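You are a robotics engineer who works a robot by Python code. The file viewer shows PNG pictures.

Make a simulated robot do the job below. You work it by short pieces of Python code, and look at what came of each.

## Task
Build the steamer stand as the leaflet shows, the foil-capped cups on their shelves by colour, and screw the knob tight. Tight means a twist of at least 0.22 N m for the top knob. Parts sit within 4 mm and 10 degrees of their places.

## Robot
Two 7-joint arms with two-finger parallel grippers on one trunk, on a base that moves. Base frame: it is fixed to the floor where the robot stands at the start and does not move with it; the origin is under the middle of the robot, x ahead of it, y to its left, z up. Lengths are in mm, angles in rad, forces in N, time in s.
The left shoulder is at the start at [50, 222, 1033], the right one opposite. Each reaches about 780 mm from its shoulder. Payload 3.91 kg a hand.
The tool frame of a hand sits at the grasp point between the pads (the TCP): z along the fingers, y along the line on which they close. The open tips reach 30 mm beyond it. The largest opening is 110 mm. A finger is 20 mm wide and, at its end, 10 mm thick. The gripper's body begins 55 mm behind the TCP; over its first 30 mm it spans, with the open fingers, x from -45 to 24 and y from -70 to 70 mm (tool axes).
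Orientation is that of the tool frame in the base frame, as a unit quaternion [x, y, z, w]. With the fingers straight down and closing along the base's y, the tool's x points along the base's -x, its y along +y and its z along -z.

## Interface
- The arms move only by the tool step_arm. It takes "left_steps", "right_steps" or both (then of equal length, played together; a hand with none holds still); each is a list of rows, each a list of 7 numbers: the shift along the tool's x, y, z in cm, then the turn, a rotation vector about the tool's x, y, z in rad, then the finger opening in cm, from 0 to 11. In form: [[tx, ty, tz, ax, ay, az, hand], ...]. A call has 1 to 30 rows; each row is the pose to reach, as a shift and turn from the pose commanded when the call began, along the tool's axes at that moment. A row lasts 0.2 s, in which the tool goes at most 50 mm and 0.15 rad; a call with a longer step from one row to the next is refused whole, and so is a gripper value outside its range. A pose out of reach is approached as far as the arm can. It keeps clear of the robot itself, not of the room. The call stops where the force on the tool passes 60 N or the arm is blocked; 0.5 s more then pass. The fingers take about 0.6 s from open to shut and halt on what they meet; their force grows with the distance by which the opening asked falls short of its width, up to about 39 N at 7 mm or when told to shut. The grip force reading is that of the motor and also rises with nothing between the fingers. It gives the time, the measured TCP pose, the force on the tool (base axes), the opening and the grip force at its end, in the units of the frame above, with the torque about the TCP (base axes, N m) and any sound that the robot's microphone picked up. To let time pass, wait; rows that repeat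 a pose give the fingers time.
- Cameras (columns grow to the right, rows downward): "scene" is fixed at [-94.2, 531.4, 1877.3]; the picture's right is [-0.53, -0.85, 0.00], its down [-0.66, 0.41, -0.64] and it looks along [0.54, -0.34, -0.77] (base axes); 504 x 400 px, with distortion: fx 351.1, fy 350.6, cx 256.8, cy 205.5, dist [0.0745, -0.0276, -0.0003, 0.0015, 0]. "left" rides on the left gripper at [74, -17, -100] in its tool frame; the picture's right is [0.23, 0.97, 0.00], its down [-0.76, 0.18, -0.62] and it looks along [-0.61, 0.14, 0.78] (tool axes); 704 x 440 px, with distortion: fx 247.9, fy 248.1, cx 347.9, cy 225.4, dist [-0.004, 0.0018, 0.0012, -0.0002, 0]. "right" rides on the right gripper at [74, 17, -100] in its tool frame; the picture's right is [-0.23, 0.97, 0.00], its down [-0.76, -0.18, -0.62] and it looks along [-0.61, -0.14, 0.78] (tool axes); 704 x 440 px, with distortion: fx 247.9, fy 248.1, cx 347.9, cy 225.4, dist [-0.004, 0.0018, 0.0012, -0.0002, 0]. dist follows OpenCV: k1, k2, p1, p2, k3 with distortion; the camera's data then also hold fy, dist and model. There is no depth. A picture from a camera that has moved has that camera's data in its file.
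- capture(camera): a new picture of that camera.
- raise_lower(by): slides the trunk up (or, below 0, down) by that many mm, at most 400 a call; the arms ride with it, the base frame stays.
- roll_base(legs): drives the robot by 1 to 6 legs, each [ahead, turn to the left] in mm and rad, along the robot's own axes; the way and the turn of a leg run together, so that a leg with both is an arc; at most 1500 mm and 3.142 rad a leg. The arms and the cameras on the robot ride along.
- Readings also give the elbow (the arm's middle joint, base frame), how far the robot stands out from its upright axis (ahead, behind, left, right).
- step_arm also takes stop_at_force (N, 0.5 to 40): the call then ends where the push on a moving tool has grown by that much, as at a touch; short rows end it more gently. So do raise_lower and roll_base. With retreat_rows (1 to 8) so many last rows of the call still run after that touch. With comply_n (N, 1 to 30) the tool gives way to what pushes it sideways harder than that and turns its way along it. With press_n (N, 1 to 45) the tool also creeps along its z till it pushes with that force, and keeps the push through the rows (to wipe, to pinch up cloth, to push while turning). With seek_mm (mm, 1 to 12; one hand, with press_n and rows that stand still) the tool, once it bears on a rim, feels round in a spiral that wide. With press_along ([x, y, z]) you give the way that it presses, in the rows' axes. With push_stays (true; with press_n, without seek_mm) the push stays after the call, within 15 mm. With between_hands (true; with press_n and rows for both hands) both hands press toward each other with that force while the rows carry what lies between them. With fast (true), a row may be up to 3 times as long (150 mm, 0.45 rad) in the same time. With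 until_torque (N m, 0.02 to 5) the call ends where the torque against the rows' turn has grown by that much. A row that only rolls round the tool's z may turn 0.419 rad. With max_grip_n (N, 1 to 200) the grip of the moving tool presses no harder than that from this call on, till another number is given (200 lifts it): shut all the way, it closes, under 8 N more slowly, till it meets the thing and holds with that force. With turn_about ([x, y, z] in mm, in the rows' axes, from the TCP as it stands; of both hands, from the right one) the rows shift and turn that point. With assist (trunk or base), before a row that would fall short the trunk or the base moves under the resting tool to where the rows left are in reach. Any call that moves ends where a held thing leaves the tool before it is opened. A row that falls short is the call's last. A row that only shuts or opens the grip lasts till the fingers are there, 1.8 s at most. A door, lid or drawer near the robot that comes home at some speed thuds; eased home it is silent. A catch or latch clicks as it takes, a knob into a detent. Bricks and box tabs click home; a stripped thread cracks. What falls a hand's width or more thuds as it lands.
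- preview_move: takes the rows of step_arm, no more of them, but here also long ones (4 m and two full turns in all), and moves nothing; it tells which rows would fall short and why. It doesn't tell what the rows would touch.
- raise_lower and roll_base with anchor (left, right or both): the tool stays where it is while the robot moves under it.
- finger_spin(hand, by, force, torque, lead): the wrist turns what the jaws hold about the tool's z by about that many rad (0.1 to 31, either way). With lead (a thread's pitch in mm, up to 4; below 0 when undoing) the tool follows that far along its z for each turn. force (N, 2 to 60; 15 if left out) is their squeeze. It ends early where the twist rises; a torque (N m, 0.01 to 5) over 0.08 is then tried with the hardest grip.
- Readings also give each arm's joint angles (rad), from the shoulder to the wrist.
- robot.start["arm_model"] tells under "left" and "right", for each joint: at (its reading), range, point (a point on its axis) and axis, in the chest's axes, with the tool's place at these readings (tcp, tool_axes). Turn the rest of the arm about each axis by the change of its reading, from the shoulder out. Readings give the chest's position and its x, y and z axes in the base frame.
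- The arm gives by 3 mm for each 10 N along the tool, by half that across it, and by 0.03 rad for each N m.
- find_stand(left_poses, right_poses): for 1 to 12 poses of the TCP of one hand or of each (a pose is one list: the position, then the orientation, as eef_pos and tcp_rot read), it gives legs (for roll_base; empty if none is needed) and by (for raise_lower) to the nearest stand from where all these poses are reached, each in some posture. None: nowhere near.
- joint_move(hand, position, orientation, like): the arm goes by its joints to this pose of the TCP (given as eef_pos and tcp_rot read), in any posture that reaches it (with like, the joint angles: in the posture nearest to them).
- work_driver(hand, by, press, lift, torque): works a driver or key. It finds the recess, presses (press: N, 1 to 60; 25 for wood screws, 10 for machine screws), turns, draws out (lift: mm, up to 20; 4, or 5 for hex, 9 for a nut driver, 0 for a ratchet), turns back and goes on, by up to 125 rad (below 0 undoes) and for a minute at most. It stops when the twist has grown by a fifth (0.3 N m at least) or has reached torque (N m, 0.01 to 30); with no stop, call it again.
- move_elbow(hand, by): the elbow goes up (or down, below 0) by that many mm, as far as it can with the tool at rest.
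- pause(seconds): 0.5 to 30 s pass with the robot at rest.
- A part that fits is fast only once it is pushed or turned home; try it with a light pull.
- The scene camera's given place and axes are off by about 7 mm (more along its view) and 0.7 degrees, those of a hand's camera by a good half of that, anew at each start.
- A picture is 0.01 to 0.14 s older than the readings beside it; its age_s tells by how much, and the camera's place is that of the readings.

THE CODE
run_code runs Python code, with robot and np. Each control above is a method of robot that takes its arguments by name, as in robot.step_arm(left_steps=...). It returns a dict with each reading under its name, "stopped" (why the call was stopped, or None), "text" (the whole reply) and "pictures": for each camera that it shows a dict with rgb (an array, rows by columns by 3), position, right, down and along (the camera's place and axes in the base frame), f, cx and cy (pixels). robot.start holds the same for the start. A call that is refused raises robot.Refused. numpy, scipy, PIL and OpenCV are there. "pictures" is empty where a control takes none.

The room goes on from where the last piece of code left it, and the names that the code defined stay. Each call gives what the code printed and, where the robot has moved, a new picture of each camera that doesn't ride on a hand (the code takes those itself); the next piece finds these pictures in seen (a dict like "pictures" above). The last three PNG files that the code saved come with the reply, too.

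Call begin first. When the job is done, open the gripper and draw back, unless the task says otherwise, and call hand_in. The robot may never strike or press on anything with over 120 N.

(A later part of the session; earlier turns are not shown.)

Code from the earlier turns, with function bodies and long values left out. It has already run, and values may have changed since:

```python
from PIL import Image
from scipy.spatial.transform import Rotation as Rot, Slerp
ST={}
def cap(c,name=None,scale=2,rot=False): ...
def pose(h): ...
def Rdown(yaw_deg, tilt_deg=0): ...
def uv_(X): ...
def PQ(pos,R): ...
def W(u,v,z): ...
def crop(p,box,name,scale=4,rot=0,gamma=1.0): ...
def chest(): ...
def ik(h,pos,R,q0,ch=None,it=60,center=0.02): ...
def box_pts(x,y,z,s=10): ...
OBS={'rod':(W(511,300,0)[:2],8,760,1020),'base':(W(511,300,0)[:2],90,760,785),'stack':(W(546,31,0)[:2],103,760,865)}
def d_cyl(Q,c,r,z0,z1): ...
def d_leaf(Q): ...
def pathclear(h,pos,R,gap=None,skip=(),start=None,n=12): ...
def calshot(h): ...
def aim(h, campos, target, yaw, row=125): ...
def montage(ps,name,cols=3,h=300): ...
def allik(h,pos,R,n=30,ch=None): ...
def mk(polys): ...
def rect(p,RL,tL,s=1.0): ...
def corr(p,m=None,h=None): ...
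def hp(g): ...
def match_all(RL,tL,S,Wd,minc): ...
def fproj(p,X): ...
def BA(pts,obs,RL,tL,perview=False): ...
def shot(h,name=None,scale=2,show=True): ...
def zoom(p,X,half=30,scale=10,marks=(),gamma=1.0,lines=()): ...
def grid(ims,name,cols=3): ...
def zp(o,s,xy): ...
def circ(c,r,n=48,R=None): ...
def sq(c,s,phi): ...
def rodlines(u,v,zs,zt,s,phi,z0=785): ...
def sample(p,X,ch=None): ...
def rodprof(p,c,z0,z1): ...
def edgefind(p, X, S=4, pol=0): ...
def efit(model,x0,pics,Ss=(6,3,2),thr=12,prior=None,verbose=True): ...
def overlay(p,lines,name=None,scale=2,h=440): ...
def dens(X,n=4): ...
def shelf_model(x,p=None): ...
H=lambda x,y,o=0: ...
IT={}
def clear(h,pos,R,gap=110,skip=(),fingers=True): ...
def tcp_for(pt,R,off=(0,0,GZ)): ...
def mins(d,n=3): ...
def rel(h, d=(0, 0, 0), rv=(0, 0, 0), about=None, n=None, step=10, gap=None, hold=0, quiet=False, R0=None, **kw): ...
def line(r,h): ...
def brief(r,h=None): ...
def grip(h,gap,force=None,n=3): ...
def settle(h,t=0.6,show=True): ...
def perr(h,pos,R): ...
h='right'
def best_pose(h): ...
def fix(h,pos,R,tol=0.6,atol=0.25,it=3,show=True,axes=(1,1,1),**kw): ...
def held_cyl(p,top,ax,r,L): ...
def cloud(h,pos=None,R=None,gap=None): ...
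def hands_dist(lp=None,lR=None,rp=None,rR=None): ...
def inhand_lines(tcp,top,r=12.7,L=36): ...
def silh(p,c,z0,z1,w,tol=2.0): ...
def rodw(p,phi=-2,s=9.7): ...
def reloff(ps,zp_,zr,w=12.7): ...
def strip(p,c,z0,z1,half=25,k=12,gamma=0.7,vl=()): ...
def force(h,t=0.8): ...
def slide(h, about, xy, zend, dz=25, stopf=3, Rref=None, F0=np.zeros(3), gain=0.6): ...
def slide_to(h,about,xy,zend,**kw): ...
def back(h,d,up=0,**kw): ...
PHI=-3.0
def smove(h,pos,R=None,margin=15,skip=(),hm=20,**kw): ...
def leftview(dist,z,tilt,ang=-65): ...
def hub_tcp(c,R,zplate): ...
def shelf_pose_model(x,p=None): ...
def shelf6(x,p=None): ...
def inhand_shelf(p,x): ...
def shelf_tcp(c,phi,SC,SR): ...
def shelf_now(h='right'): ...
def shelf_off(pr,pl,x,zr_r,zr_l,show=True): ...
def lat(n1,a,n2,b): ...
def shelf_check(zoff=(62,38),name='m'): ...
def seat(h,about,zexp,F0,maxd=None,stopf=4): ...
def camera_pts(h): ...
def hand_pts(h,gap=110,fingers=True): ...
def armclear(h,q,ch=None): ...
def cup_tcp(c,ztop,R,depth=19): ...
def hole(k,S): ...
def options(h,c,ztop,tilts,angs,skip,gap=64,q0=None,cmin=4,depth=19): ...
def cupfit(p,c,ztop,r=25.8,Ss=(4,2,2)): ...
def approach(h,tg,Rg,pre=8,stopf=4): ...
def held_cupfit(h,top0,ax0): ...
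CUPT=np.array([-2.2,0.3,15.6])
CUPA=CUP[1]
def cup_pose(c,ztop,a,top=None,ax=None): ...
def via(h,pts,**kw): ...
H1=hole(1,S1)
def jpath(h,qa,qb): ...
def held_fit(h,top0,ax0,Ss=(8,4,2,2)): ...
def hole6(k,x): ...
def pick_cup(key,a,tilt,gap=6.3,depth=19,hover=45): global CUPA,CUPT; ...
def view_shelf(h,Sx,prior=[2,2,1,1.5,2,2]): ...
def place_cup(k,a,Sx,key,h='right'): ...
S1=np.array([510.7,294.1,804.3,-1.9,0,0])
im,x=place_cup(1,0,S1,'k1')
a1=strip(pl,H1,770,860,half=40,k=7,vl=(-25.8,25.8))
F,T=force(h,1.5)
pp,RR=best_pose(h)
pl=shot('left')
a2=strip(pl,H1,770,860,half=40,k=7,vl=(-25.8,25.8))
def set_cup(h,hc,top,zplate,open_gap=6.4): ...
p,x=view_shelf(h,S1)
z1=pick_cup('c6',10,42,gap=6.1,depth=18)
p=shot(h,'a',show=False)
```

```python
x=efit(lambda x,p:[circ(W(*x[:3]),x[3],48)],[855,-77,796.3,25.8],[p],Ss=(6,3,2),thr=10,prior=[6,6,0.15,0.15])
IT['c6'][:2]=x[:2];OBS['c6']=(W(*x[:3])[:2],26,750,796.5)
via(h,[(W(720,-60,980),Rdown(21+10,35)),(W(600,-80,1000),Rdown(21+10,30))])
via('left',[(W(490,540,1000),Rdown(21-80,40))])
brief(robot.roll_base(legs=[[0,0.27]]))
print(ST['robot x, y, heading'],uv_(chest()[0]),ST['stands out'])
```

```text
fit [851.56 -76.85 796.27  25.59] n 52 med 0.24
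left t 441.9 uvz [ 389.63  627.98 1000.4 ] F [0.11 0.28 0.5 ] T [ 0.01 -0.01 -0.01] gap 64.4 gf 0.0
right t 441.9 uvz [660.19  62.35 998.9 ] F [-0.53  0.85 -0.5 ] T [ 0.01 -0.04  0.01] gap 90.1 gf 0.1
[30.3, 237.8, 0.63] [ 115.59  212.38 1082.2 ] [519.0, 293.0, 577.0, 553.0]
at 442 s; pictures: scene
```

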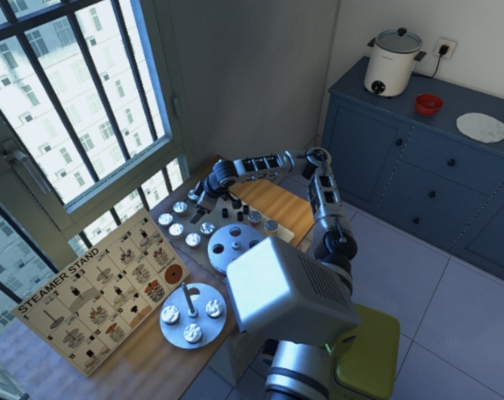

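```python
brief(robot.raise_lower(by=-30),'right')
def cup_tcp(c,ztop,R,depth=22,zc=11):
    z=R.apply([0,0,1.]);xx=R.apply([1.,0,0]);s=1 if xx[2]<0 else -1
    low=(30*z+10*s*xx)[2]
    return np.array([c[0],c[1],0])-zc*z*[1,1,0]+[0,0,ztop-depth-low]
def cup_edge(p,top,ax,dz0=0):
    # height of held cup along its axis relative to 'top', by the top rim's edges
    t,R=p['tcp'];p['mask']=np.full((440,704),255,np.uint8);Ra=R*Rot.align_vectors([ax],[[0,0,1]])[0]
    def model(x,p=None): return [circ(t+R.apply(np.array(top)+x[0]*np.array(ax)+[0,x[1],0]),x[2],64,R=Ra)]
    x=efit(model,[dz0,0,25.5],[p],Ss=(4,2,2),thr=10,prior=[3,1,0.3],verbose=False)
    return x,model(x)
def lift_test(h,top,ax,gf=18):
    grip(h,0,force=gf,n=6)
    if not 47<ST[h+'_finger_gap']<53: shot(h,'a');raise RuntimeError('gap')
    x0,_=cup_edge(shot(h),top,ax)
    r=rel(h,[0,0,9],step=3,quiet=True);settle(h,0.6,False);x1,_=cup_edge(shot(h),top,ax,x0[0]);settle(h,2,False)
    p=shot(h);x2,L=cup_edge(p,top,ax,x1[0]);print('slip test',x0,x1,x2,'gap',ST[h+'_finger_gap'],'gf',ST[h+'_grasp_force'])
    if r['stopped'] or abs(x2[0]-x0[0])>1.5 or abs(x2[0]-x1[0])>0.5:
        Image.fromarray(zoom(p,(352,175),70,5,lines=L)).save('a.png');raise RuntimeError('slip')
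    return np.array(top)+(x2[0]-x0[0])*np.array(ax)
def pick_cup(key,a,tilt,gap=6.3,depth=22,hover=45):
    global CUPT,CUPA
    h='right';Rg=Rdown(21+a,tilt);c=W(*IT[key][:2],796.3);tg=cup_tcp(c,796.3,Rg,depth)
    cl_=mins(clear(h,tg,Rg,gap*10,skip=[key]));print('clear',cl_)
    if cl_[0][0]<3.5: raise RuntimeError('tight')
    via(h,[(tg+[0,0,110],Rg)],gap=gap);via(h,[(tg+[0,0,hover],Rg)],margin=8)
    settle(h,0.5,False);p=shot(h)
    x=cupfit(p,c,796.3);d=W(*x[:3])-c
    if np.linalg.norm(d)>4: overlay(p,[circ(W(*x[:3]),x[3])],'a',h=300);raise RuntimeError('cup not where expected')
    c=c+d*0.7;tg=cup_tcp(c,796.3,Rg,depth)
    if not approach(h,tg,Rg): shot(h,'a');raise RuntimeError('approach')
    pg,Rg_=best_pose(h)
    CUPT=Rg_.inv().apply(c-pg);CUPT[1]=0.2;CUPA=Rg_.inv().apply([0,0,1.])
    CUPT=lift_test(h,CUPT,CUPA)
    r=rel(h,[0,0,66],step=8,quiet=True);del OBS[key]
    if r['stopped']: raise RuntimeError('lift stopped')
    settle(h,0.5,False);p=shot(h);x,L=cup_edge(p,CUPT,CUPA);print('after lift',x)
    return zoom(p,(358,180),70,4,lines=L)
o=options('right',W(*IT['c6'][:3]),796.3,(25,30),range(-30,50,5),['c6'],gap=61,depth=22,cmin=2)
for q in sorted(o,key=lambda q:-q[2][0])[:8]: print('  ',q)
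```

```text
right t 442.9 uvz [660.35  63.04 970.7 ] F [ 0.42 -0.59 -0.7 ] T [-0.02 -0.02 -0.01] gap 90.1 gf 0.1
   (30, 45, (16.2, 'c9'), 0.1, (125.0, 'c4'), 0.14)
   (25, 40, (14.9, 'c9'), 0.1, (133.0, 'c4'), 0.14)
   (30, 40, (14.0, 'c9'), 0.41, (126.0, 'c4'), 0.44)
   (25, 35, (13.1, 'c9'), 0.36, (134.0, 'c4'), 0.39)
   (30, 35, (12.3, 'c9'), 0.54, (127.0, 'c4'), 0.57)
   (25, 30, (11.9, 'c9'), 0.47, (135.0, 'c4'), 0.51)
   (30, 30, (11.3, 'c9'), 0.63, (129.0, 'c4'), 0.66)
   (30, 25, (11.0, 'c9'), 0.7, (130.0, 'c4'), 0.73)
at 443 s; pictures: scene
```

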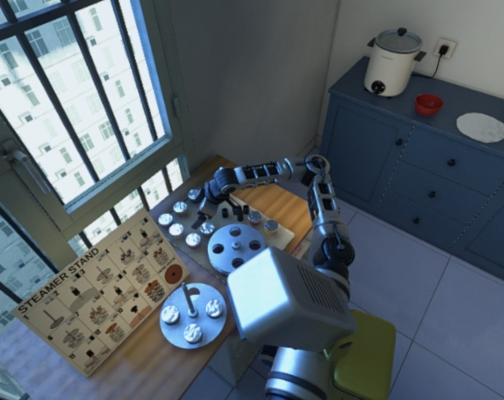

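```python
z1=pick_cup('c6',25,30,gap=6.2)
Image.fromarray(z1).save('b.png')
```

```text
clear [(10.6, 'c9'), (14.2, 'c4'), (21.3, 'table')]
fit [851.24 -78.28 796.27  25.62] n 52 med 0.13
approach err [0.96 0.61 0.03] [-0.18  0.04  0.04]
right t 454.2 uvz [846.78 -79.43 804.5 ] F [ 0.26  0.12 -0.3 ] T [ 0.01 -0.01 -0.02] gap 50.8 gf 15.4
slip test [ 1.    0.67 25.37] [ 0.98  0.67 25.38] [ 0.99  0.68 25.38] gap 50.8 gf 14.6
right t 459.8 uvz [848.22 -80.42 863.7 ] F [-0.12  0.26  0.6 ] T [-0.   -0.01 -0.02] gap 23.1 gf 0.0
  > stopped in row 9 (right hand): the held thing left the tool; the commanded pose is now the measured one
Traceback (most recent call last):
  File "code76", line 2, in <module>
    z1=pick_cup('c6',25,30,gap=6.2)
  File "code75", line 37, in pick_cup
    if r['stopped']: raise RuntimeError('lift stopped')
                     ^^^^^^^^^^^^^^^^^^^^^^^^^^^^^^^^^^
RuntimeError: lift stopped
at 460 s; pictures: scene
```

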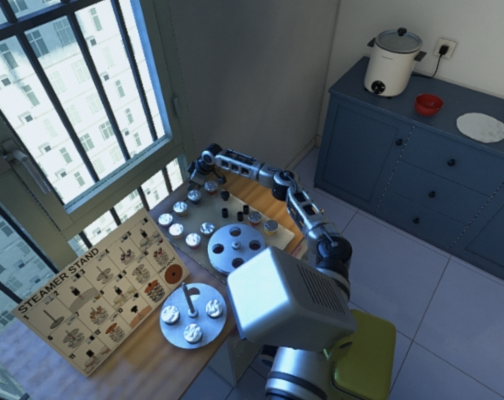

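```python
print(ST['text'])
grip(h,9,n=3)
p=shot(h,'a',show=False)
overlay(p,[circ(W(*IT[k][:2],796.3),25.8) for k in ('c6','c4','c9')],'a',h=440)
s=cap('scene');crop(s,(150,150,300,270),'b',8)
```

```text
time_s: 459.8
left_eef_pos: [137.7, 725.6, 971.0]
left_tcp_rot: [0.348, 0.873, -0.128, 0.317]
left_contact_force: [-0.3, 0.4, -0.1]
left_wrist_torque: [0.02, -0.02, 0.0]
left_finger_gap: 64.4
left_grasp_force: 0.0
left_joint angles: [0.497, 1.466, -0.208, 1.861, 2.162, -1.506, -0.988]
left_elbow: [-206.5, 708.9, 1029.1]
right_eef_pos: [820.7, 228.9, 863.7]
right_tcp_rot: [-0.377, 0.889, 0.103, 0.237]
right_contact_force: [-0.2, 0.2, 0.6]
right_wrist_torque: [0.0, -0.01, -0.02]
right_finger_gap: 23.1
right_grasp_force: 0.0
right_joint angles: [1.466, 0.88, -1.433, 0.773, 1.648, -1.066, -0.325]
right_elbow: [494.9, 35.4, 1033.3]
right joints allow a turn about the tool's z of: [3.316, -2.618]
trunk travel left (down, up): [-294.0, 189.0]
robot x, y, heading: [30.3, 237.8, 0.63]
stands out: [657.0, 293.0, 577.0, 541.0]
chest position: [31.9, 240.6, 1051.3]
chest axes: [[0.8078, 0.5895, 0.0], [-0.5895, 0.8078, 0.0], [0.0, 0.0, 1.0]]
stops so far: 1
stopped in row 9 (right hand): the held thing left the tool; the commanded pose is now the measured one
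right t 462.2 uvz [847.88 -80.18 864.  ] F [ 0.19 -0.61  0.  ] T [-0.01  0.    0.02] gap 90.1 gf 0.0
at 462 s; pictures: scene, a.png, b.png
```

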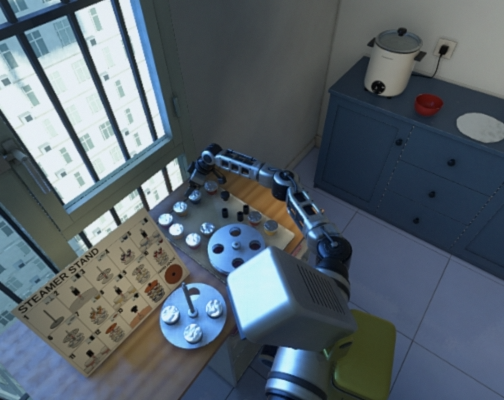

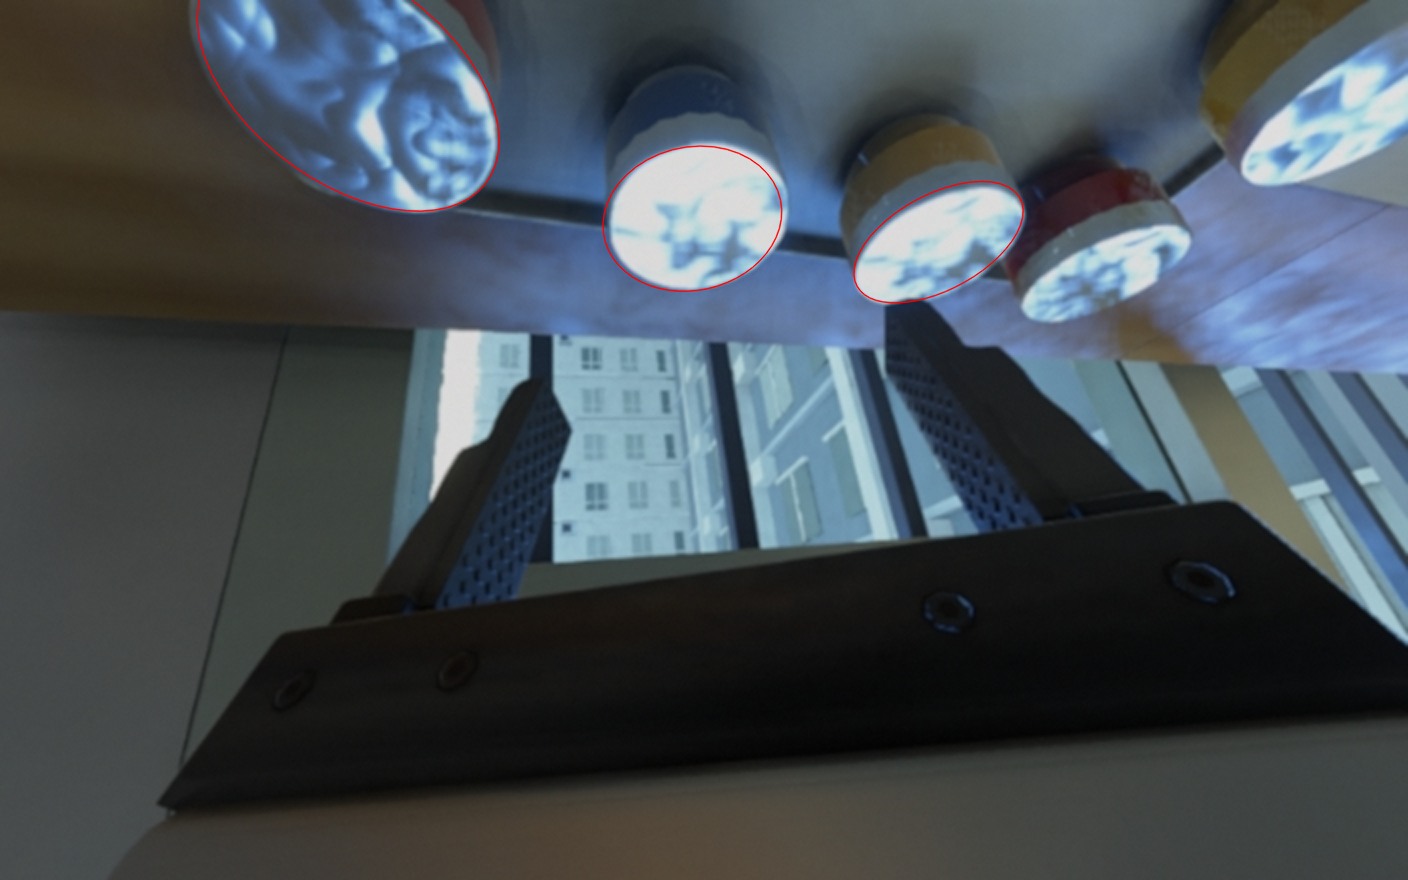

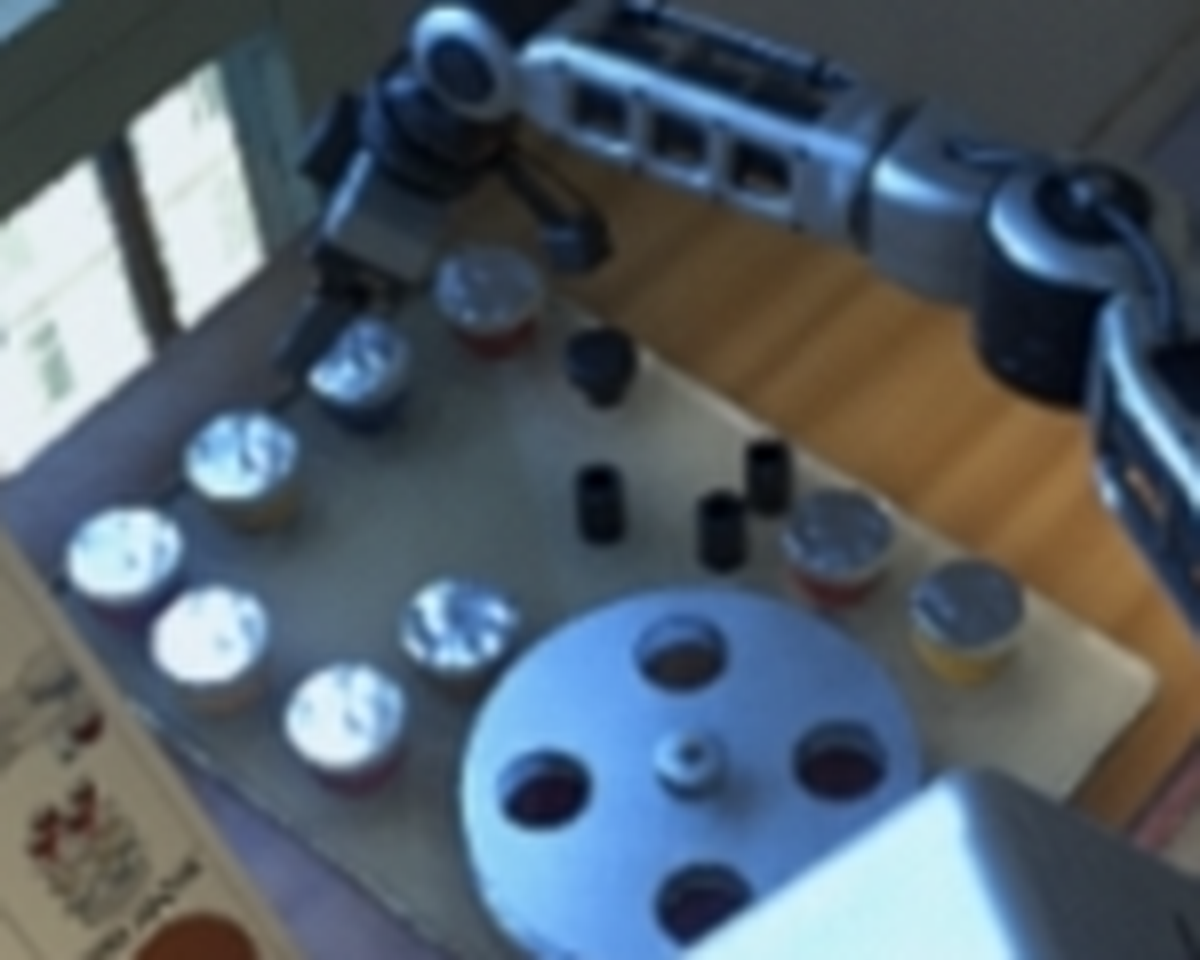

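```python
x=efit(lambda x,p:[circ(W(*x[:3]),x[3],48)],[851,-77,796.3,25.8],[p],Ss=(6,3,2),thr=10,prior=[6,6,0.15,0.15])
c=W(*x[:3]);Rg=Rdown(21+25,30);tg=cup_tcp(c,796.3,Rg)
grip(h,6.2,n=3)
assert approach(h,tg,Rg)
F0,T0=force(h,2)
pg,Rg_=best_pose(h);CUPT=Rg_.inv().apply(c-pg);CUPT[1]=0.2;CUPA=Rg_.inv().apply([0,0,1.])
CUPT=lift_test(h,CUPT,CUPA,gf=28)
F1,T1=force(h,2);print('weight',uv_(F1-F0),ST['right_mean force'])
def logstep(d,n=None):
    r=rel(h,d,step=4,stop_at_force=3,quiet=True);settle(h,0.6,False)
    x,L=cup_edge(shot(h),CUPT,CUPA);print(uv_(pose(h)[0]),'meanF',uv_(np.array(ST['right_mean force'])),'gap',ST['right_finger_gap'],'gf',ST['right_grasp_force'],'in hand',x)
    return not r['stopped'] and ST['right_finger_gap']>47
ok=logstep(W(-35,4,0)) and logstep(W(-35,4,0))
for i in range(6):
    if ok: ok=logstep([0,0,8])
shot(h,'a')
```

```text
fit [850.4  -75.19 796.29  25.77] n 52 med 0.16
right t 464.4 uvz [847.88 -80.18 864.1 ] F [ 0.24 -0.2  -0.3 ] T [-0.    0.04 -0.01] gap 62.2 gf 0.1
approach err [ 1.31  0.26 -0.47] [-0.11  0.06  0.06]
right t 473.2 uvz [846.52 -76.76 804.3 ] F [-0.44 -0.58 -0.2 ] T [ 0.01 -0.01  0.  ] gap 50.8 gf 26.4
slip test [-0.06  0.48 25.56] [-0.03  0.47 25.59] [-0.04  0.47 25.59] gap 50.8 gf 26.1
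weight [-1.69  0.33 -0.8 ] [-0.22, 0.14, -0.97]
[810.09 -73.71 815.1 ] meanF [-0.12  0.02 -0.81] gap 50.8 gf 25.5 in hand [-0.1   0.48 25.57]
[776.03 -69.52 814.3 ] meanF [ 0.16  0.2  -0.74] gap 50.8 gf 26.4 in hand [ 0.    0.41 25.68]
[775.39 -68.95 821.2 ] meanF [ 0.    0.23 -1.03] gap 50.8 gf 26.1 in hand [-0.02  0.36 25.68]
[775.63 -69.16 828.4 ] meanF [ 0.03 -0.34 -0.89] gap 50.8 gf 26.2 in hand [-0.1   0.41 25.58]
[776.09 -67.4  837.7 ] meanF [-0.09  0.18 -1.29] gap 50.8 gf 25.7 in hand [-0.1   0.39 25.58]
[774.43 -69.23 845.4 ] meanF [-0.05 -0.07 -0.67] gap 50.8 gf 25.8 in hand [-0.11  0.41 25.58]
[774.73 -68.17 854.9 ] meanF [ 0.15  0.01 -0.97] gap 50.8 gf 26.2 in hand [-0.17  0.36 25.54]
[775.23 -69.64 860.6 ] meanF [ 0.15 -0.43 -1.06] gap 50.8 gf 25.8 in hand [-0.13  0.43 25.6 ]
at 493 s; pictures: scene, a.png
```

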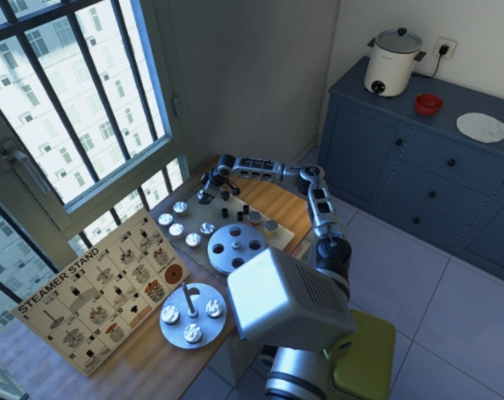

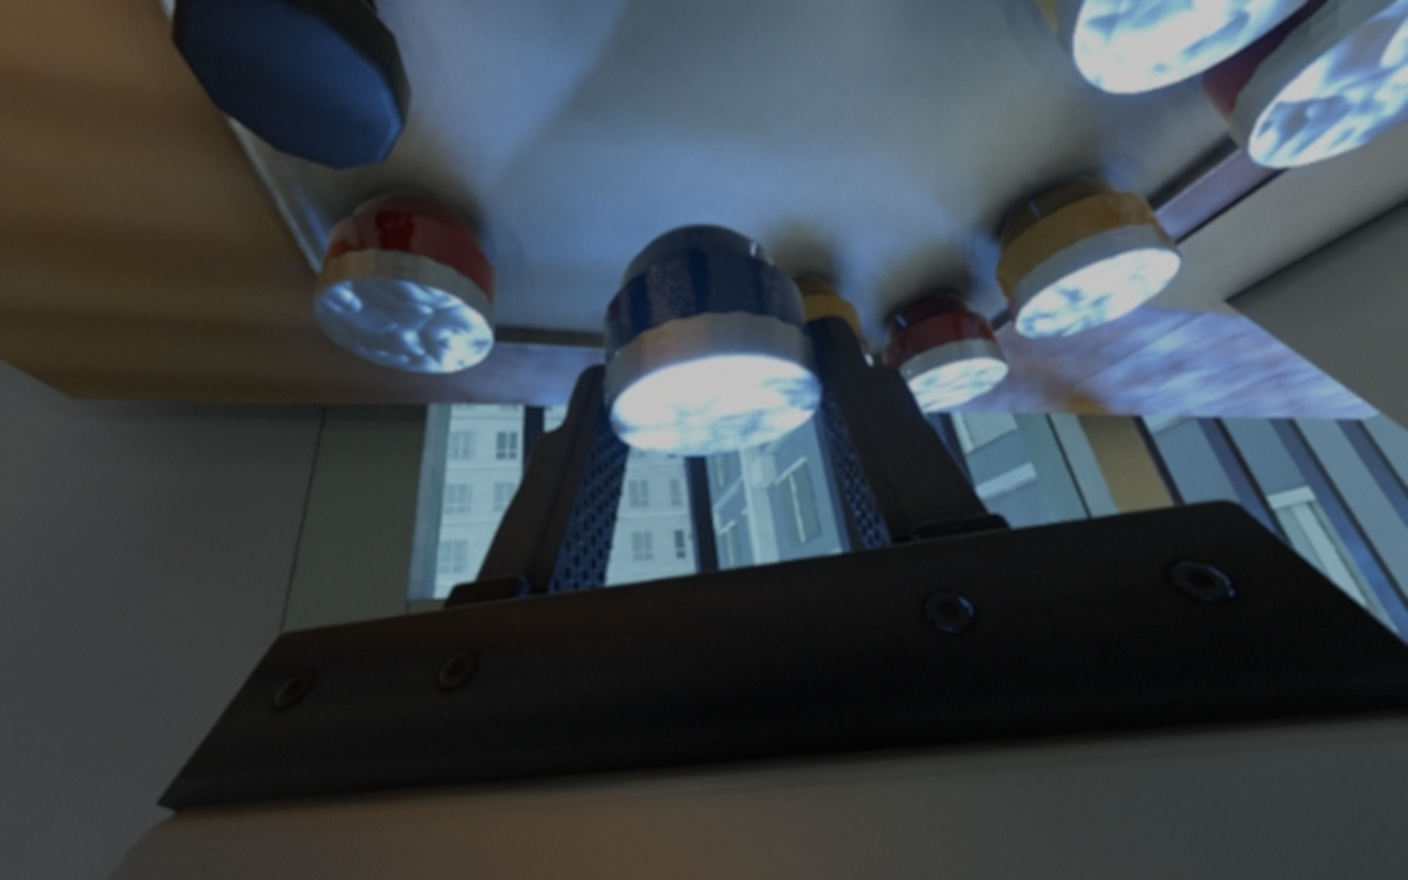

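```python
def force(h,t=0.8):
    r=settle(h,t,False);return np.array(r.get(h+'_mean force',r[h+'_contact_force'])),np.array(r[h+'_wrist_torque'])
def via(h,pts,**kw):
    for pt in pts:
        r=smove(h,*pt,quiet=True,**kw)
        if r['stopped']: raise RuntimeError('stopped')
def set_cup(h,hc,top,zplate,open_gap=6.4):
    pp,RR=best_pose(h);c=pp+RR.apply(top);hc=np.array([hc[0],hc[1],zplate+27])
    rel(h,hc+[0,0,20]-c,step=6,stop_at_force=4,quiet=True,R0=RR);F,_=force(h,0.6)
    for i in range(6):
        pp,RR=best_pose(h);c=pp+RR.apply(top);e=hc-c
        print('  cup err',uv_(-e),'F',uv_(F))
        if i>0 and -e[2]<2.0: break
        if i==5: return False
        if i>0 and np.linalg.norm(F[:2])>0.7:
            d=np.r_[F[:2]*0.4,0];hc=hc+d;e=d+[0,0,e[2]]
        else: e=e*[0.6,0.6,1]
        rel(h,e+[0,0,-2],step=2,stop_at_force=3.5,quiet=True,R0=RR);F,_=force(h,0.8)
    grip(h,open_gap,n=4);return True
def place_cup(k,a,Sx,key,h='right',pre=None):
    z=Sx[2];Hc=hole(k,Sx);d=W(np.cos(np.radians(a)),np.sin(np.radians(a)),0)
    if k==1: pts=[cup_pose(W(450,190,0),z+110,15),cup_pose(W(435,343,0),z+95,0)]
    else: pts=[cup_pose(Hc-d*50,z+95,a)]
    via(h,[cup_pose(W(620,40,0),max(915,z+95),a if k==2 else (a+35)/2)]+pts+[cup_pose(Hc,z+70,a)],margin=8,step=12,astep=0.06)
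    p,x=view_shelf(h,Sx);Hc=hole6(k,x);t,R=p['tcp'];xe,L=cup_edge(p,CUPT,CUPA);top=CUPT+min(0,xe[0]+0.5)*CUPA
    c=t+R.apply(top);print('cup',uv_(c),'hole',uv_(Hc),'in hand',xe)
    im=overlay(p,shelf6(x)[:5]+L,h=260,scale=1)
    if np.linalg.norm((c-Hc)[:2])>5: Image.fromarray(im).save('a.png');raise RuntimeError('hole offset')
    if not set_cup(h,Hc,top,min(Hc[2],z)-1.0): shot(h,'a');raise RuntimeError('not seated')
    OBS[key]=(Hc[:2],26,z-15,z+27)
    back(h,45,up=15,quiet=True)
    p,x=view_shelf(h,[*Sx[:4],0,0])
    return np.vstack([im,overlay(p,shelf6(x)[:1],h=260,scale=1)]),x
del OBS['c6']
rel(h,[0,0,50],step=6,quiet=True)
im,x=place_cup(3,112,np.array([510.9,294.6,804.3,-1.5,-0.8,-0.8]),'k3')
Image.fromarray(im).resize((1056,780)).save('a.png')
```

```text
Traceback (most recent call last):
  File "code79", line 35, in <module>
    del OBS['c6']
        ~~~^^^^^^
KeyError: 'c6'
at 493 s; pictures: none, as the robot has not moved
```

```python
rel(h,[0,0,50],step=6,quiet=True)
im,x=place_cup(3,112,np.array([510.9,294.6,804.3,-1.5,-0.8,-0.8]),'k3')
Image.fromarray(im).resize((1056,780)).save('a.png')
```

```text
fit [508.86 294.17 803.74  -1.16  -1.14  -1.3 ] n 93 med 0.15
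cup [555.44 246.32 875.82] hole [554.76 246.37 805.74] in hand [-0.23 -0.03 25.95]
  cup err [ 1.2   0.85 19.2 ] F [-0.15  0.01 -1.11]
  cup err [ 1.93  0.81 -0.71] F [-0.43 -0.57  1.47]
right t 511.3 uvz [557.81 242.93 837.5 ] F [0.83 0.22 0.3 ] T [ 0.01 -0.01 -0.06] gap 64.2 gf 0.1
fit [509.84 293.48 803.99   2.74  -0.14  -0.08] n 122 med 0.3
at 513 s; pictures: scene, a.png
```

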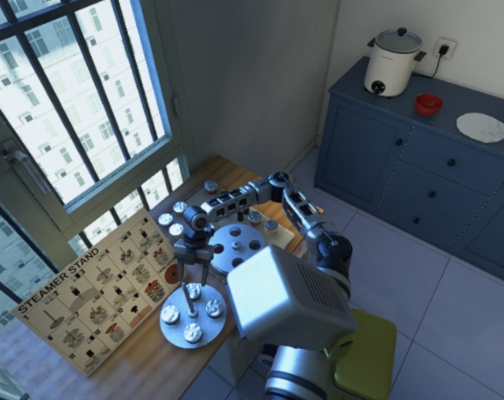

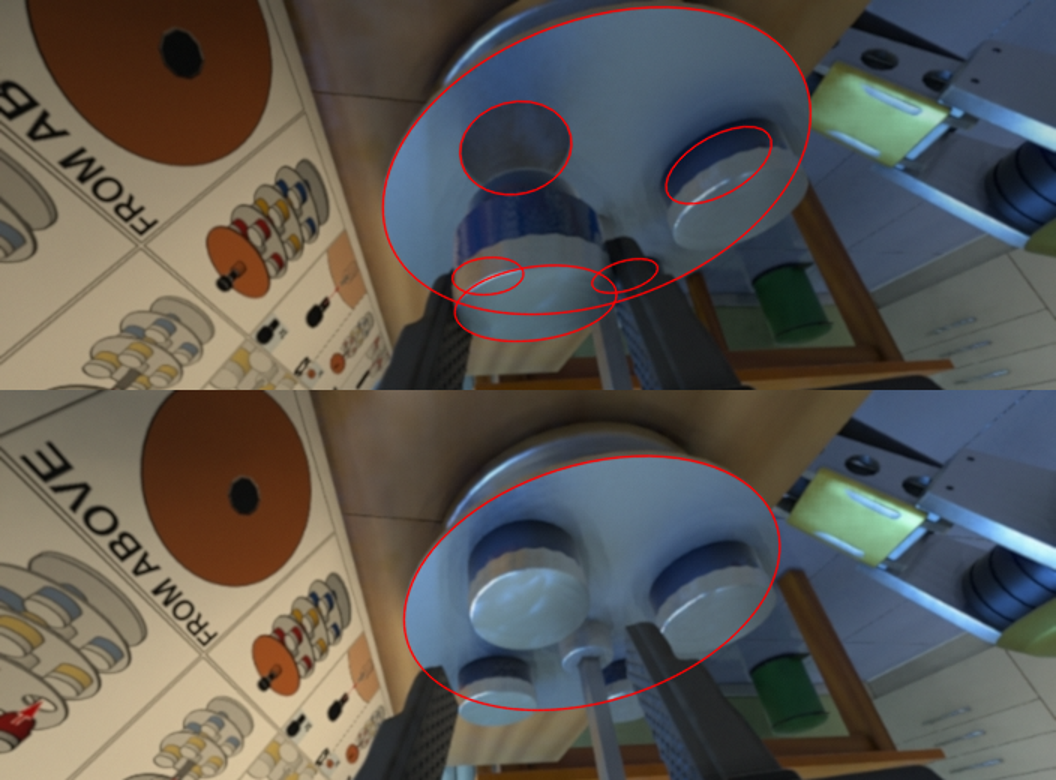

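```python
via(h,[(W(570,120,960),Rdown(21+80,40))])
ROD=W(510.3,294.0,0);OBS['rod']=(ROD[:2],8,760,1009)
def sp_options(keys):
    for k in keys:
        res=[]
        for a in range(-45,126,5):
            R=Rdown(21+a,45);t=tcp_for(W(*IT[k][:2],783),R)
            c=mins(clear('right',t,R,35,skip=[k]),2)
            if c[0][0]>4:
                o=ik('right',t,R,ST['right_joint angles'],it=40)
                if o[1]<2: res.append((c,a,round(float(o[2]),2)))
        res.sort(key=lambda r:-r[0][0][0]);print(k,res[:4])
sp_options(['sp1','sp2','sp3'])
```

```text
sp1 [([(8.7, 'c2'), (10.1, 'sp2')], 115, 0.1), ([(7.4, 'c2'), (11.7, 'sp2')], 110, 0.19), ([(6.7, 'c2'), (13.5, 'sp2')], 105, 0.25), ([(6.4, 'c2'), (15.2, 'table')], 95, 0.36)]
sp2 []
sp3 [([(14.0, 'sp2'), (15.2, 'table')], 105, 0.11), ([(13.6, 'sp2'), (14.6, 'c2')], 55, 0.98), ([(13.2, 'sp2'), (15.2, 'table')], 100, 0.31), ([(11.9, 'sp2'), (15.2, 'table')], 95, 0.38)]
at 514 s; pictures: scene
```

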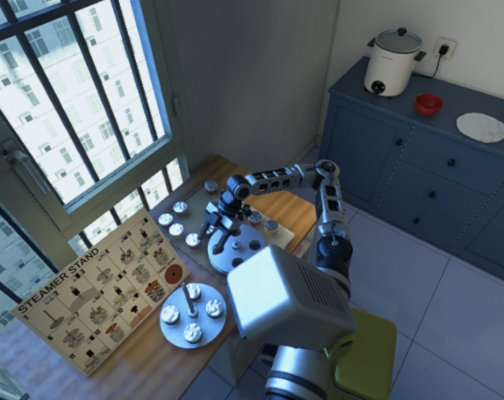

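```python
def spfit(p,c,ztop=788.5):
    c=uv_(np.array(c));return efit(lambda x,p:[circ(W(*x[:3]),x[3],40)],[c[0],c[1],ztop,12.8],[p],Ss=(4,2,2),thr=6,prior=[3,3,0.2,0.15])
def sp_held(p,top,ax):
    t,R=p['tcp'];p['mask']=np.full((440,704),255,np.uint8);Ra=R*Rot.align_vectors([ax],[[0,0,1]])[0]
    def model(x,p=None):
        c=t+R.apply(np.array(top)+x[0]*np.array(ax)+[0,x[1],0]);return [circ(c,12.6,40,R=Ra),circ(c-R.apply(ax)*36,12.6,40,R=Ra)]
    return model([0,0])
def pick_spacer(key,a):
    global SPT,SPA
    Rg=Rdown(21+a,45);c=W(*IT[key][:2],788.5);tg=tcp_for(c-[0,0,5.5],Rg)
    print(mins(clear(h,tg,Rg,36,skip=[key])))
    via(h,[(tg+[0,0,120],Rg)],gap=3.6);via(h,[(tg+[0,0,45],Rg)],margin=6)
    settle(h,0.5,False);p=shot(h);x=spfit(p,c);d=W(*x[:3])-c
    if np.linalg.norm(d)>4: overlay(p,[circ(W(*x[:3]),x[3])],'a',h=300);raise RuntimeError('spacer not where expected')
    c=c+d*0.5;tg=tcp_for(c-[0,0,5.5],Rg)
    if not approach(h,tg,Rg): shot(h,'a');raise RuntimeError('approach')
    pg,Rg_=best_pose(h);grip(h,0,force=28,n=6)
    if not 22<ST[h+'_finger_gap']<27: shot(h,'a');raise RuntimeError('gap')
    SPT=Rg_.inv().apply(c-pg);SPT[1]=0.2;SPA=Rg_.inv().apply([0,0,1.]);print(SPT,SPA)
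    r=rel(h,[0,0,80],step=5,quiet=True,stop_at_force=6);del OBS[key]
    if r['stopped']: raise RuntimeError('lift stopped')
    settle(h,0.5,False);p=shot(h)
    return zoom(p,(358,170),60,5,lines=sp_held(p,SPT,SPA),gamma=0.7)
Image.fromarray(pick_spacer('sp3',55)).save('a.png')
for a in (55,65,75):
    R=Rdown(21+a,45)
    for z in (1080,950,850):
        t=tcp_for(ROD+[0,0,z],R);o=ik('right',t,R,ST['right_joint angles'])
        print(a,z,o[0],round(o[1],1),round(o[2],2),uv_(o[3]))
```

```text
[(13.6, 'sp2'), (14.6, 'c2'), (15.2, 'table')]
fit [703.63 -87.01 788.55  13.07] n 44 med 0.17
approach err [-0.03  1.21 -1.33] [ 0.18  0.15 -0.2 ]
right t 524.1 uvz [695.04 -97.45 795.3 ] F [-0.19  0.61  0.8 ] T [-0.02 -0.02  0.02] gap 25.0 gf 25.8
[-4.13  0.2  13.49] [-0.71  0.   -0.71]
55 1080 [ 2.    0.7  -1.36  2.16  1.53 -1.25  0.89] 0.0 0.35 [ 476.52 -103.13 1160.22]
55 950 [ 1.58  0.73 -1.41  2.35  1.05 -1.22  1.01] 0.0 0.17 [ 495.92 -104.88 1062.59]
55 850 [ 1.15  0.73 -1.39  2.33  0.66 -1.2   0.94] 0.0 0.18 [ 477.83 -108.96  963.54]
65 1080 [ 1.89  0.74 -1.27  2.12  1.6  -1.22  0.64] 0.0 0.39 [ 481.87 -111.11 1134.57]
65 950 [ 1.48  0.78 -1.31  2.31  1.17 -1.14  0.71] 0.0 0.21 [ 488.54 -120.23 1041.55]
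65 850 [ 1.12  0.79 -1.33  2.29  0.82 -1.06  0.67] 0.0 0.22 [ 468.94 -125.78  962.73]
75 1080 [ 1.78  0.75 -1.17  2.07  1.7  -1.22  0.38] 0.0 0.45 [ 486.91 -112.72 1111.66]
75 950 [ 1.43  0.82 -1.25  2.24  1.33 -1.07  0.42] 0.0 0.27 [ 482.93 -129.74 1032.13]
75 850 [ 1.12  0.83 -1.31  2.23  1.02 -0.95  0.38] 0.0 0.28 [ 465.04 -135.88  967.96]
at 528 s; pictures: scene, a.png
```

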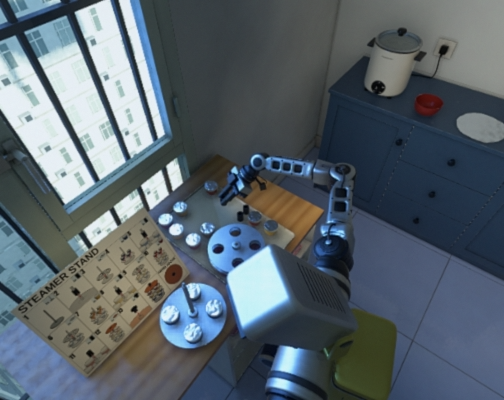

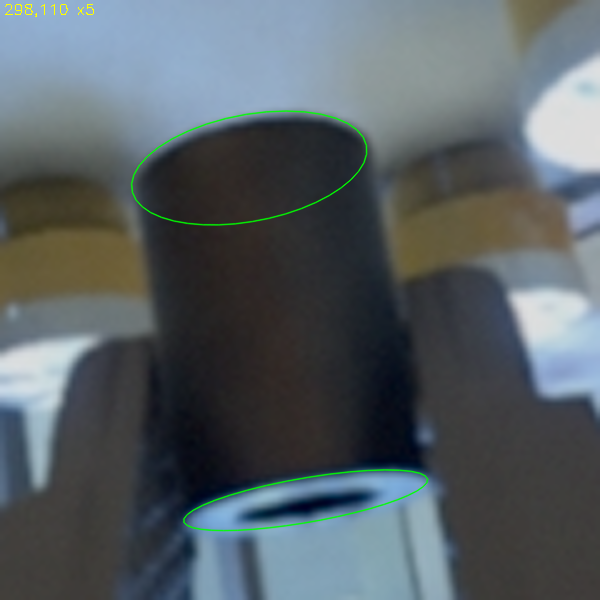

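```python
def sp_pose(c,zbot,a): return cup_pose(c,zbot+36,a,SPT,SPA)
def sp_to_rod(a=60):
    via(h,[sp_pose(W(600,80,0),1000,a),sp_pose(W(540,220,0),1040,a),sp_pose(ROD,1035,a)],step=20)
    leftview(212,1050,45,-65);print(hands_dist())
    settle(h,0.5,False);pp,RR=best_pose(h);t,R=sp_pose(ROD,1014,a)
    rel(h,t-pp,(R*RR.inv()).as_rotvec(),step=5,stop_at_force=3,quiet=True)
    return sp_check()
def sp_check():
    F,T=force(h,0.8);pr=shot('right');pl=shot('left');t,R=pr['tcp'];c=t+R.apply(SPT);zb=c[2]-36;print('bottom z',round(zb,1),'F',uv_(F))
    ims=[];out=[]
    for p in (pr,pl):
        n,o1,w1=silh(p,ROD,zb+3,zb+11,12.6,2.5);n,o2,w2=silh(p,ROD,min(zb,990)-26,min(zb,990)-8,rodw(p,PHI),1.8)
        print('  ',p['hand'],'part',round(o1,2),round(w1,2),'model',round((c-ROD)@n,2),'rod',round(o2,2),round(w2,2));out+=[n,o2-o1]
        ims.append(strip(p,ROD,min(zb,990)-26,min(zb,990)+64,half=22,k=10,vl=(o2-12.6,o2-w2,o2+w2,o2+12.6)))
    grid(ims,'m',2);return out
n1,d1,n2,d2=sp_to_rod()
```

```text
left hand radial clearance 62.81464180929842 [1.161, 0.644, -0.653, 2.007, 1.66, -1.525, -0.159] [284.95 664.74 973.5 ]
54.7
bottom z 1014.6 F [ 0.31  0.07 -0.19]
   right part 0.29 12.54 model 0.05 rod -0.62 7.36
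   left part -0.12 12.81 model -0.45 rod 0.43 6.49
at 540 s; pictures: scene, m.png
```

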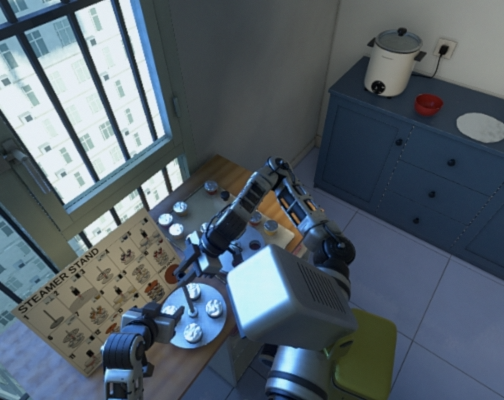

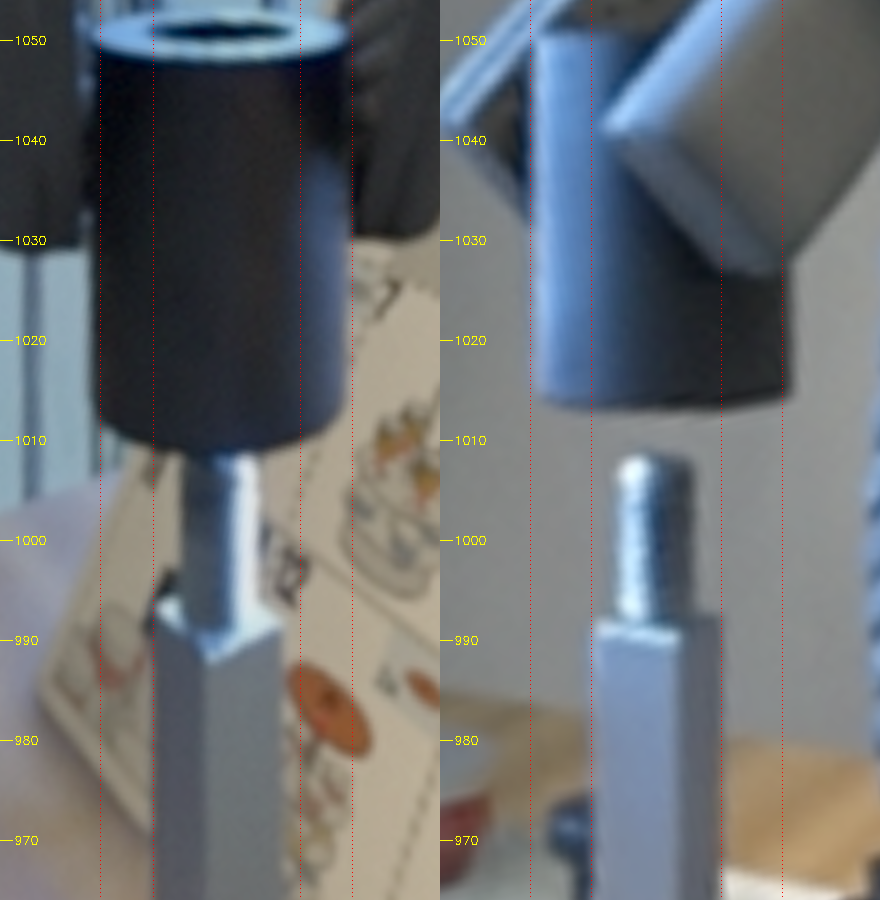

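```python
SPM=SPT-18*SPA
def pitch(h,deg):  # rotation (base axes) that leans the fingers further forward
    R=pose(h)[1];d=R.apply([0,0,1.])*[1,1,0];d/=np.linalg.norm(d);return np.cross([0,0,-1.],d)*np.radians(deg)
rel(h,lat(n1,0,n2,0.6)+[0,0,-15],pitch(h,1.0),about=SPM,step=3,stop_at_force=3,quiet=True)
n1,d1,n2,d2=sp_check()
```

```text
bottom z 999.1 F [-0.36  0.01 -0.09]
   right part 0.13 12.54 model -0.19 rod 0.16 6.58
   left part -0.58 12.02 model -0.51 rod 0.43 6.48
at 543 s; pictures: scene, m.png
```

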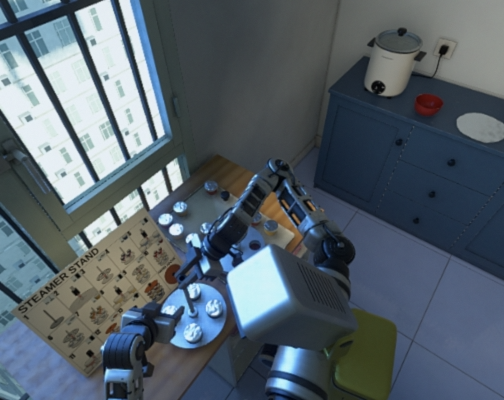

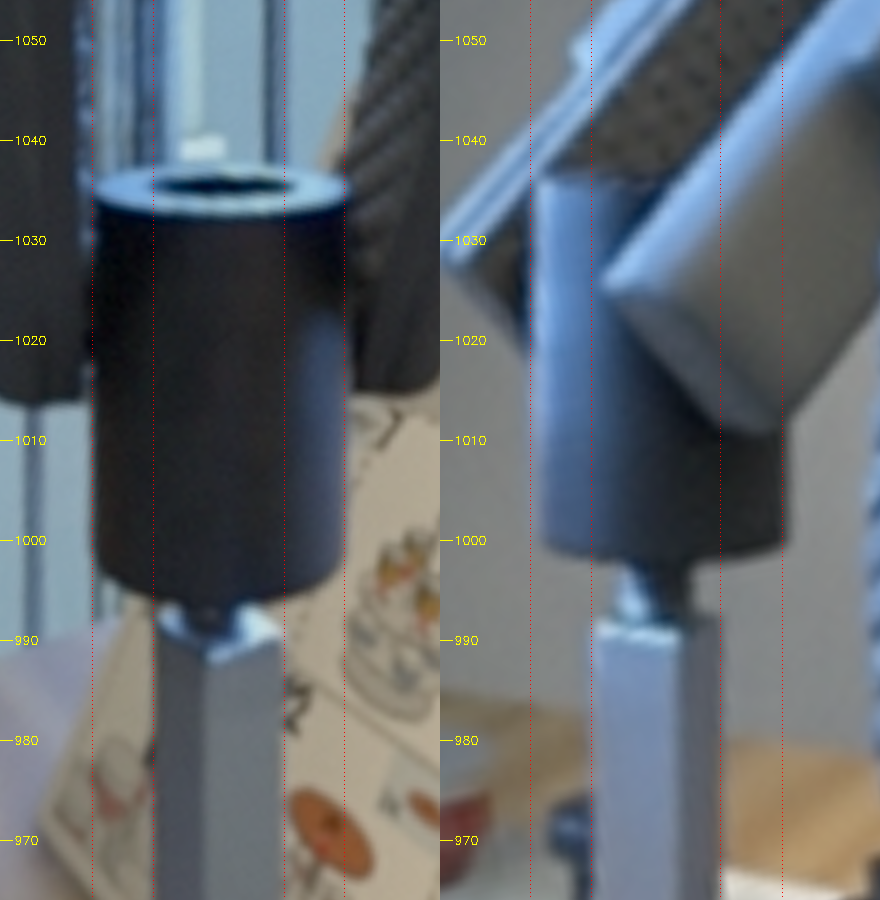

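```python
def slide(h,about,xy,zend,dz=25,stopf=3,Rref=None,F0=np.zeros(3),gain=0.4):
    xy=np.array(xy,float)[:2].copy()
    for i in range(20):
        F,T=force(h,0.6);F=F-F0;pp,RR=best_pose(h);c=pp+RR.apply(about)
        lat_=np.r_[F[:2],0]
        if np.linalg.norm(lat_)>0.8: d=np.clip(lat_*0.2,-0.6,0.6);xy=0.5*(xy+c[:2])+d[:2]
        else: d=np.r_[xy-c[:2],0]*gain
        print(' z',round(c[2],1),'d',uv_(d)[:2],'F',uv_(F))
        if c[2]<zend+1.2: return True
        rv=np.zeros(3) if Rref is None else (Rref*RR.inv()).as_rotvec()*0.3
        r=rel(h,d+[0,0,-min(dz,c[2]-zend)],rv,about=about,step=4,stop_at_force=stopf,quiet=True,R0=RR)
        if r['stopped']: return False
def slide_to(h,about,xy,zend,**kw):
    for k in range(5):
        if slide(h,about,xy,zend,**kw): return True
        F,T=force(h,0.8);F=F-kw.get('F0',0)
        if F[2]>2.0 or np.linalg.norm(F)>5: print('force stays',F);return False
    return False
def sp_down(zseat):
    r=rel(h,[0,0,-24],step=2,stop_at_force=3,quiet=True);F,T=force(h);pp,RR=best_pose(h);c=pp+RR.apply(SPM);print(uv_(c),uv_(F))
    if c[2]-18>985: return False
    if not slide_to(h,SPM,(c+ROD)/2,zseat+18+9,Rref=RR,stopf=4.5): return False
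    z=seat(h,SPT-36*SPA,zseat,np.zeros(3),stopf=3.5)
    return abs(z-zseat)<3
rel(h,lat(n1,0,n2,0.5)+[0,0,-2],step=2,stop_at_force=3,quiet=True)
ok=sp_down(822);print(ok)
shot(h,'a');
```

```text
[510.99 295.27 991.43] [-0.1   0.08 -0.06]
 z 991.5 d [-0.14 -0.25] F [0.3  0.12 0.09]
 z 967.5 d [-0.16  0.28] F [-0.29  0.36 -0.21]
 z 942.6 d [ 0.36 -0.  ] F [-0.06  0.2  -0.27]
 z 917.5 d [-0.1   0.28] F [-0.13  0.1  -0.13]
 z 892.0 d [-0.06  0.02] F [-0.24 -0.17 -0.11]
 z 866.7 d [ 0.29 -0.38] F [ 0.1  -0.22 -0.32]
 z 850.3 d [-0.35  0.3 ] F [ 0.07  0.11 -0.1 ]
 z 847.7 d [0.19 0.23] F [-0.11 -0.14 -0.28]
 z 829.8 F [ 0.05 -0.02 -0.01]
right t 566.6 uvz [503.05 283.88 864.7 ] F [ 0.58 -1.29  0.1 ] T [-0.   -0.01  0.  ] gap 25.0 gf 25.8
  > stopped in row 8 (right hand): the force on the tool changed by as much as was asked; the commanded pose now lies on the row's line, as far along as the tool got
 z 822.5 F [-0.14  0.03  0.43]
True
at 567 s; pictures: scene, a.png
```

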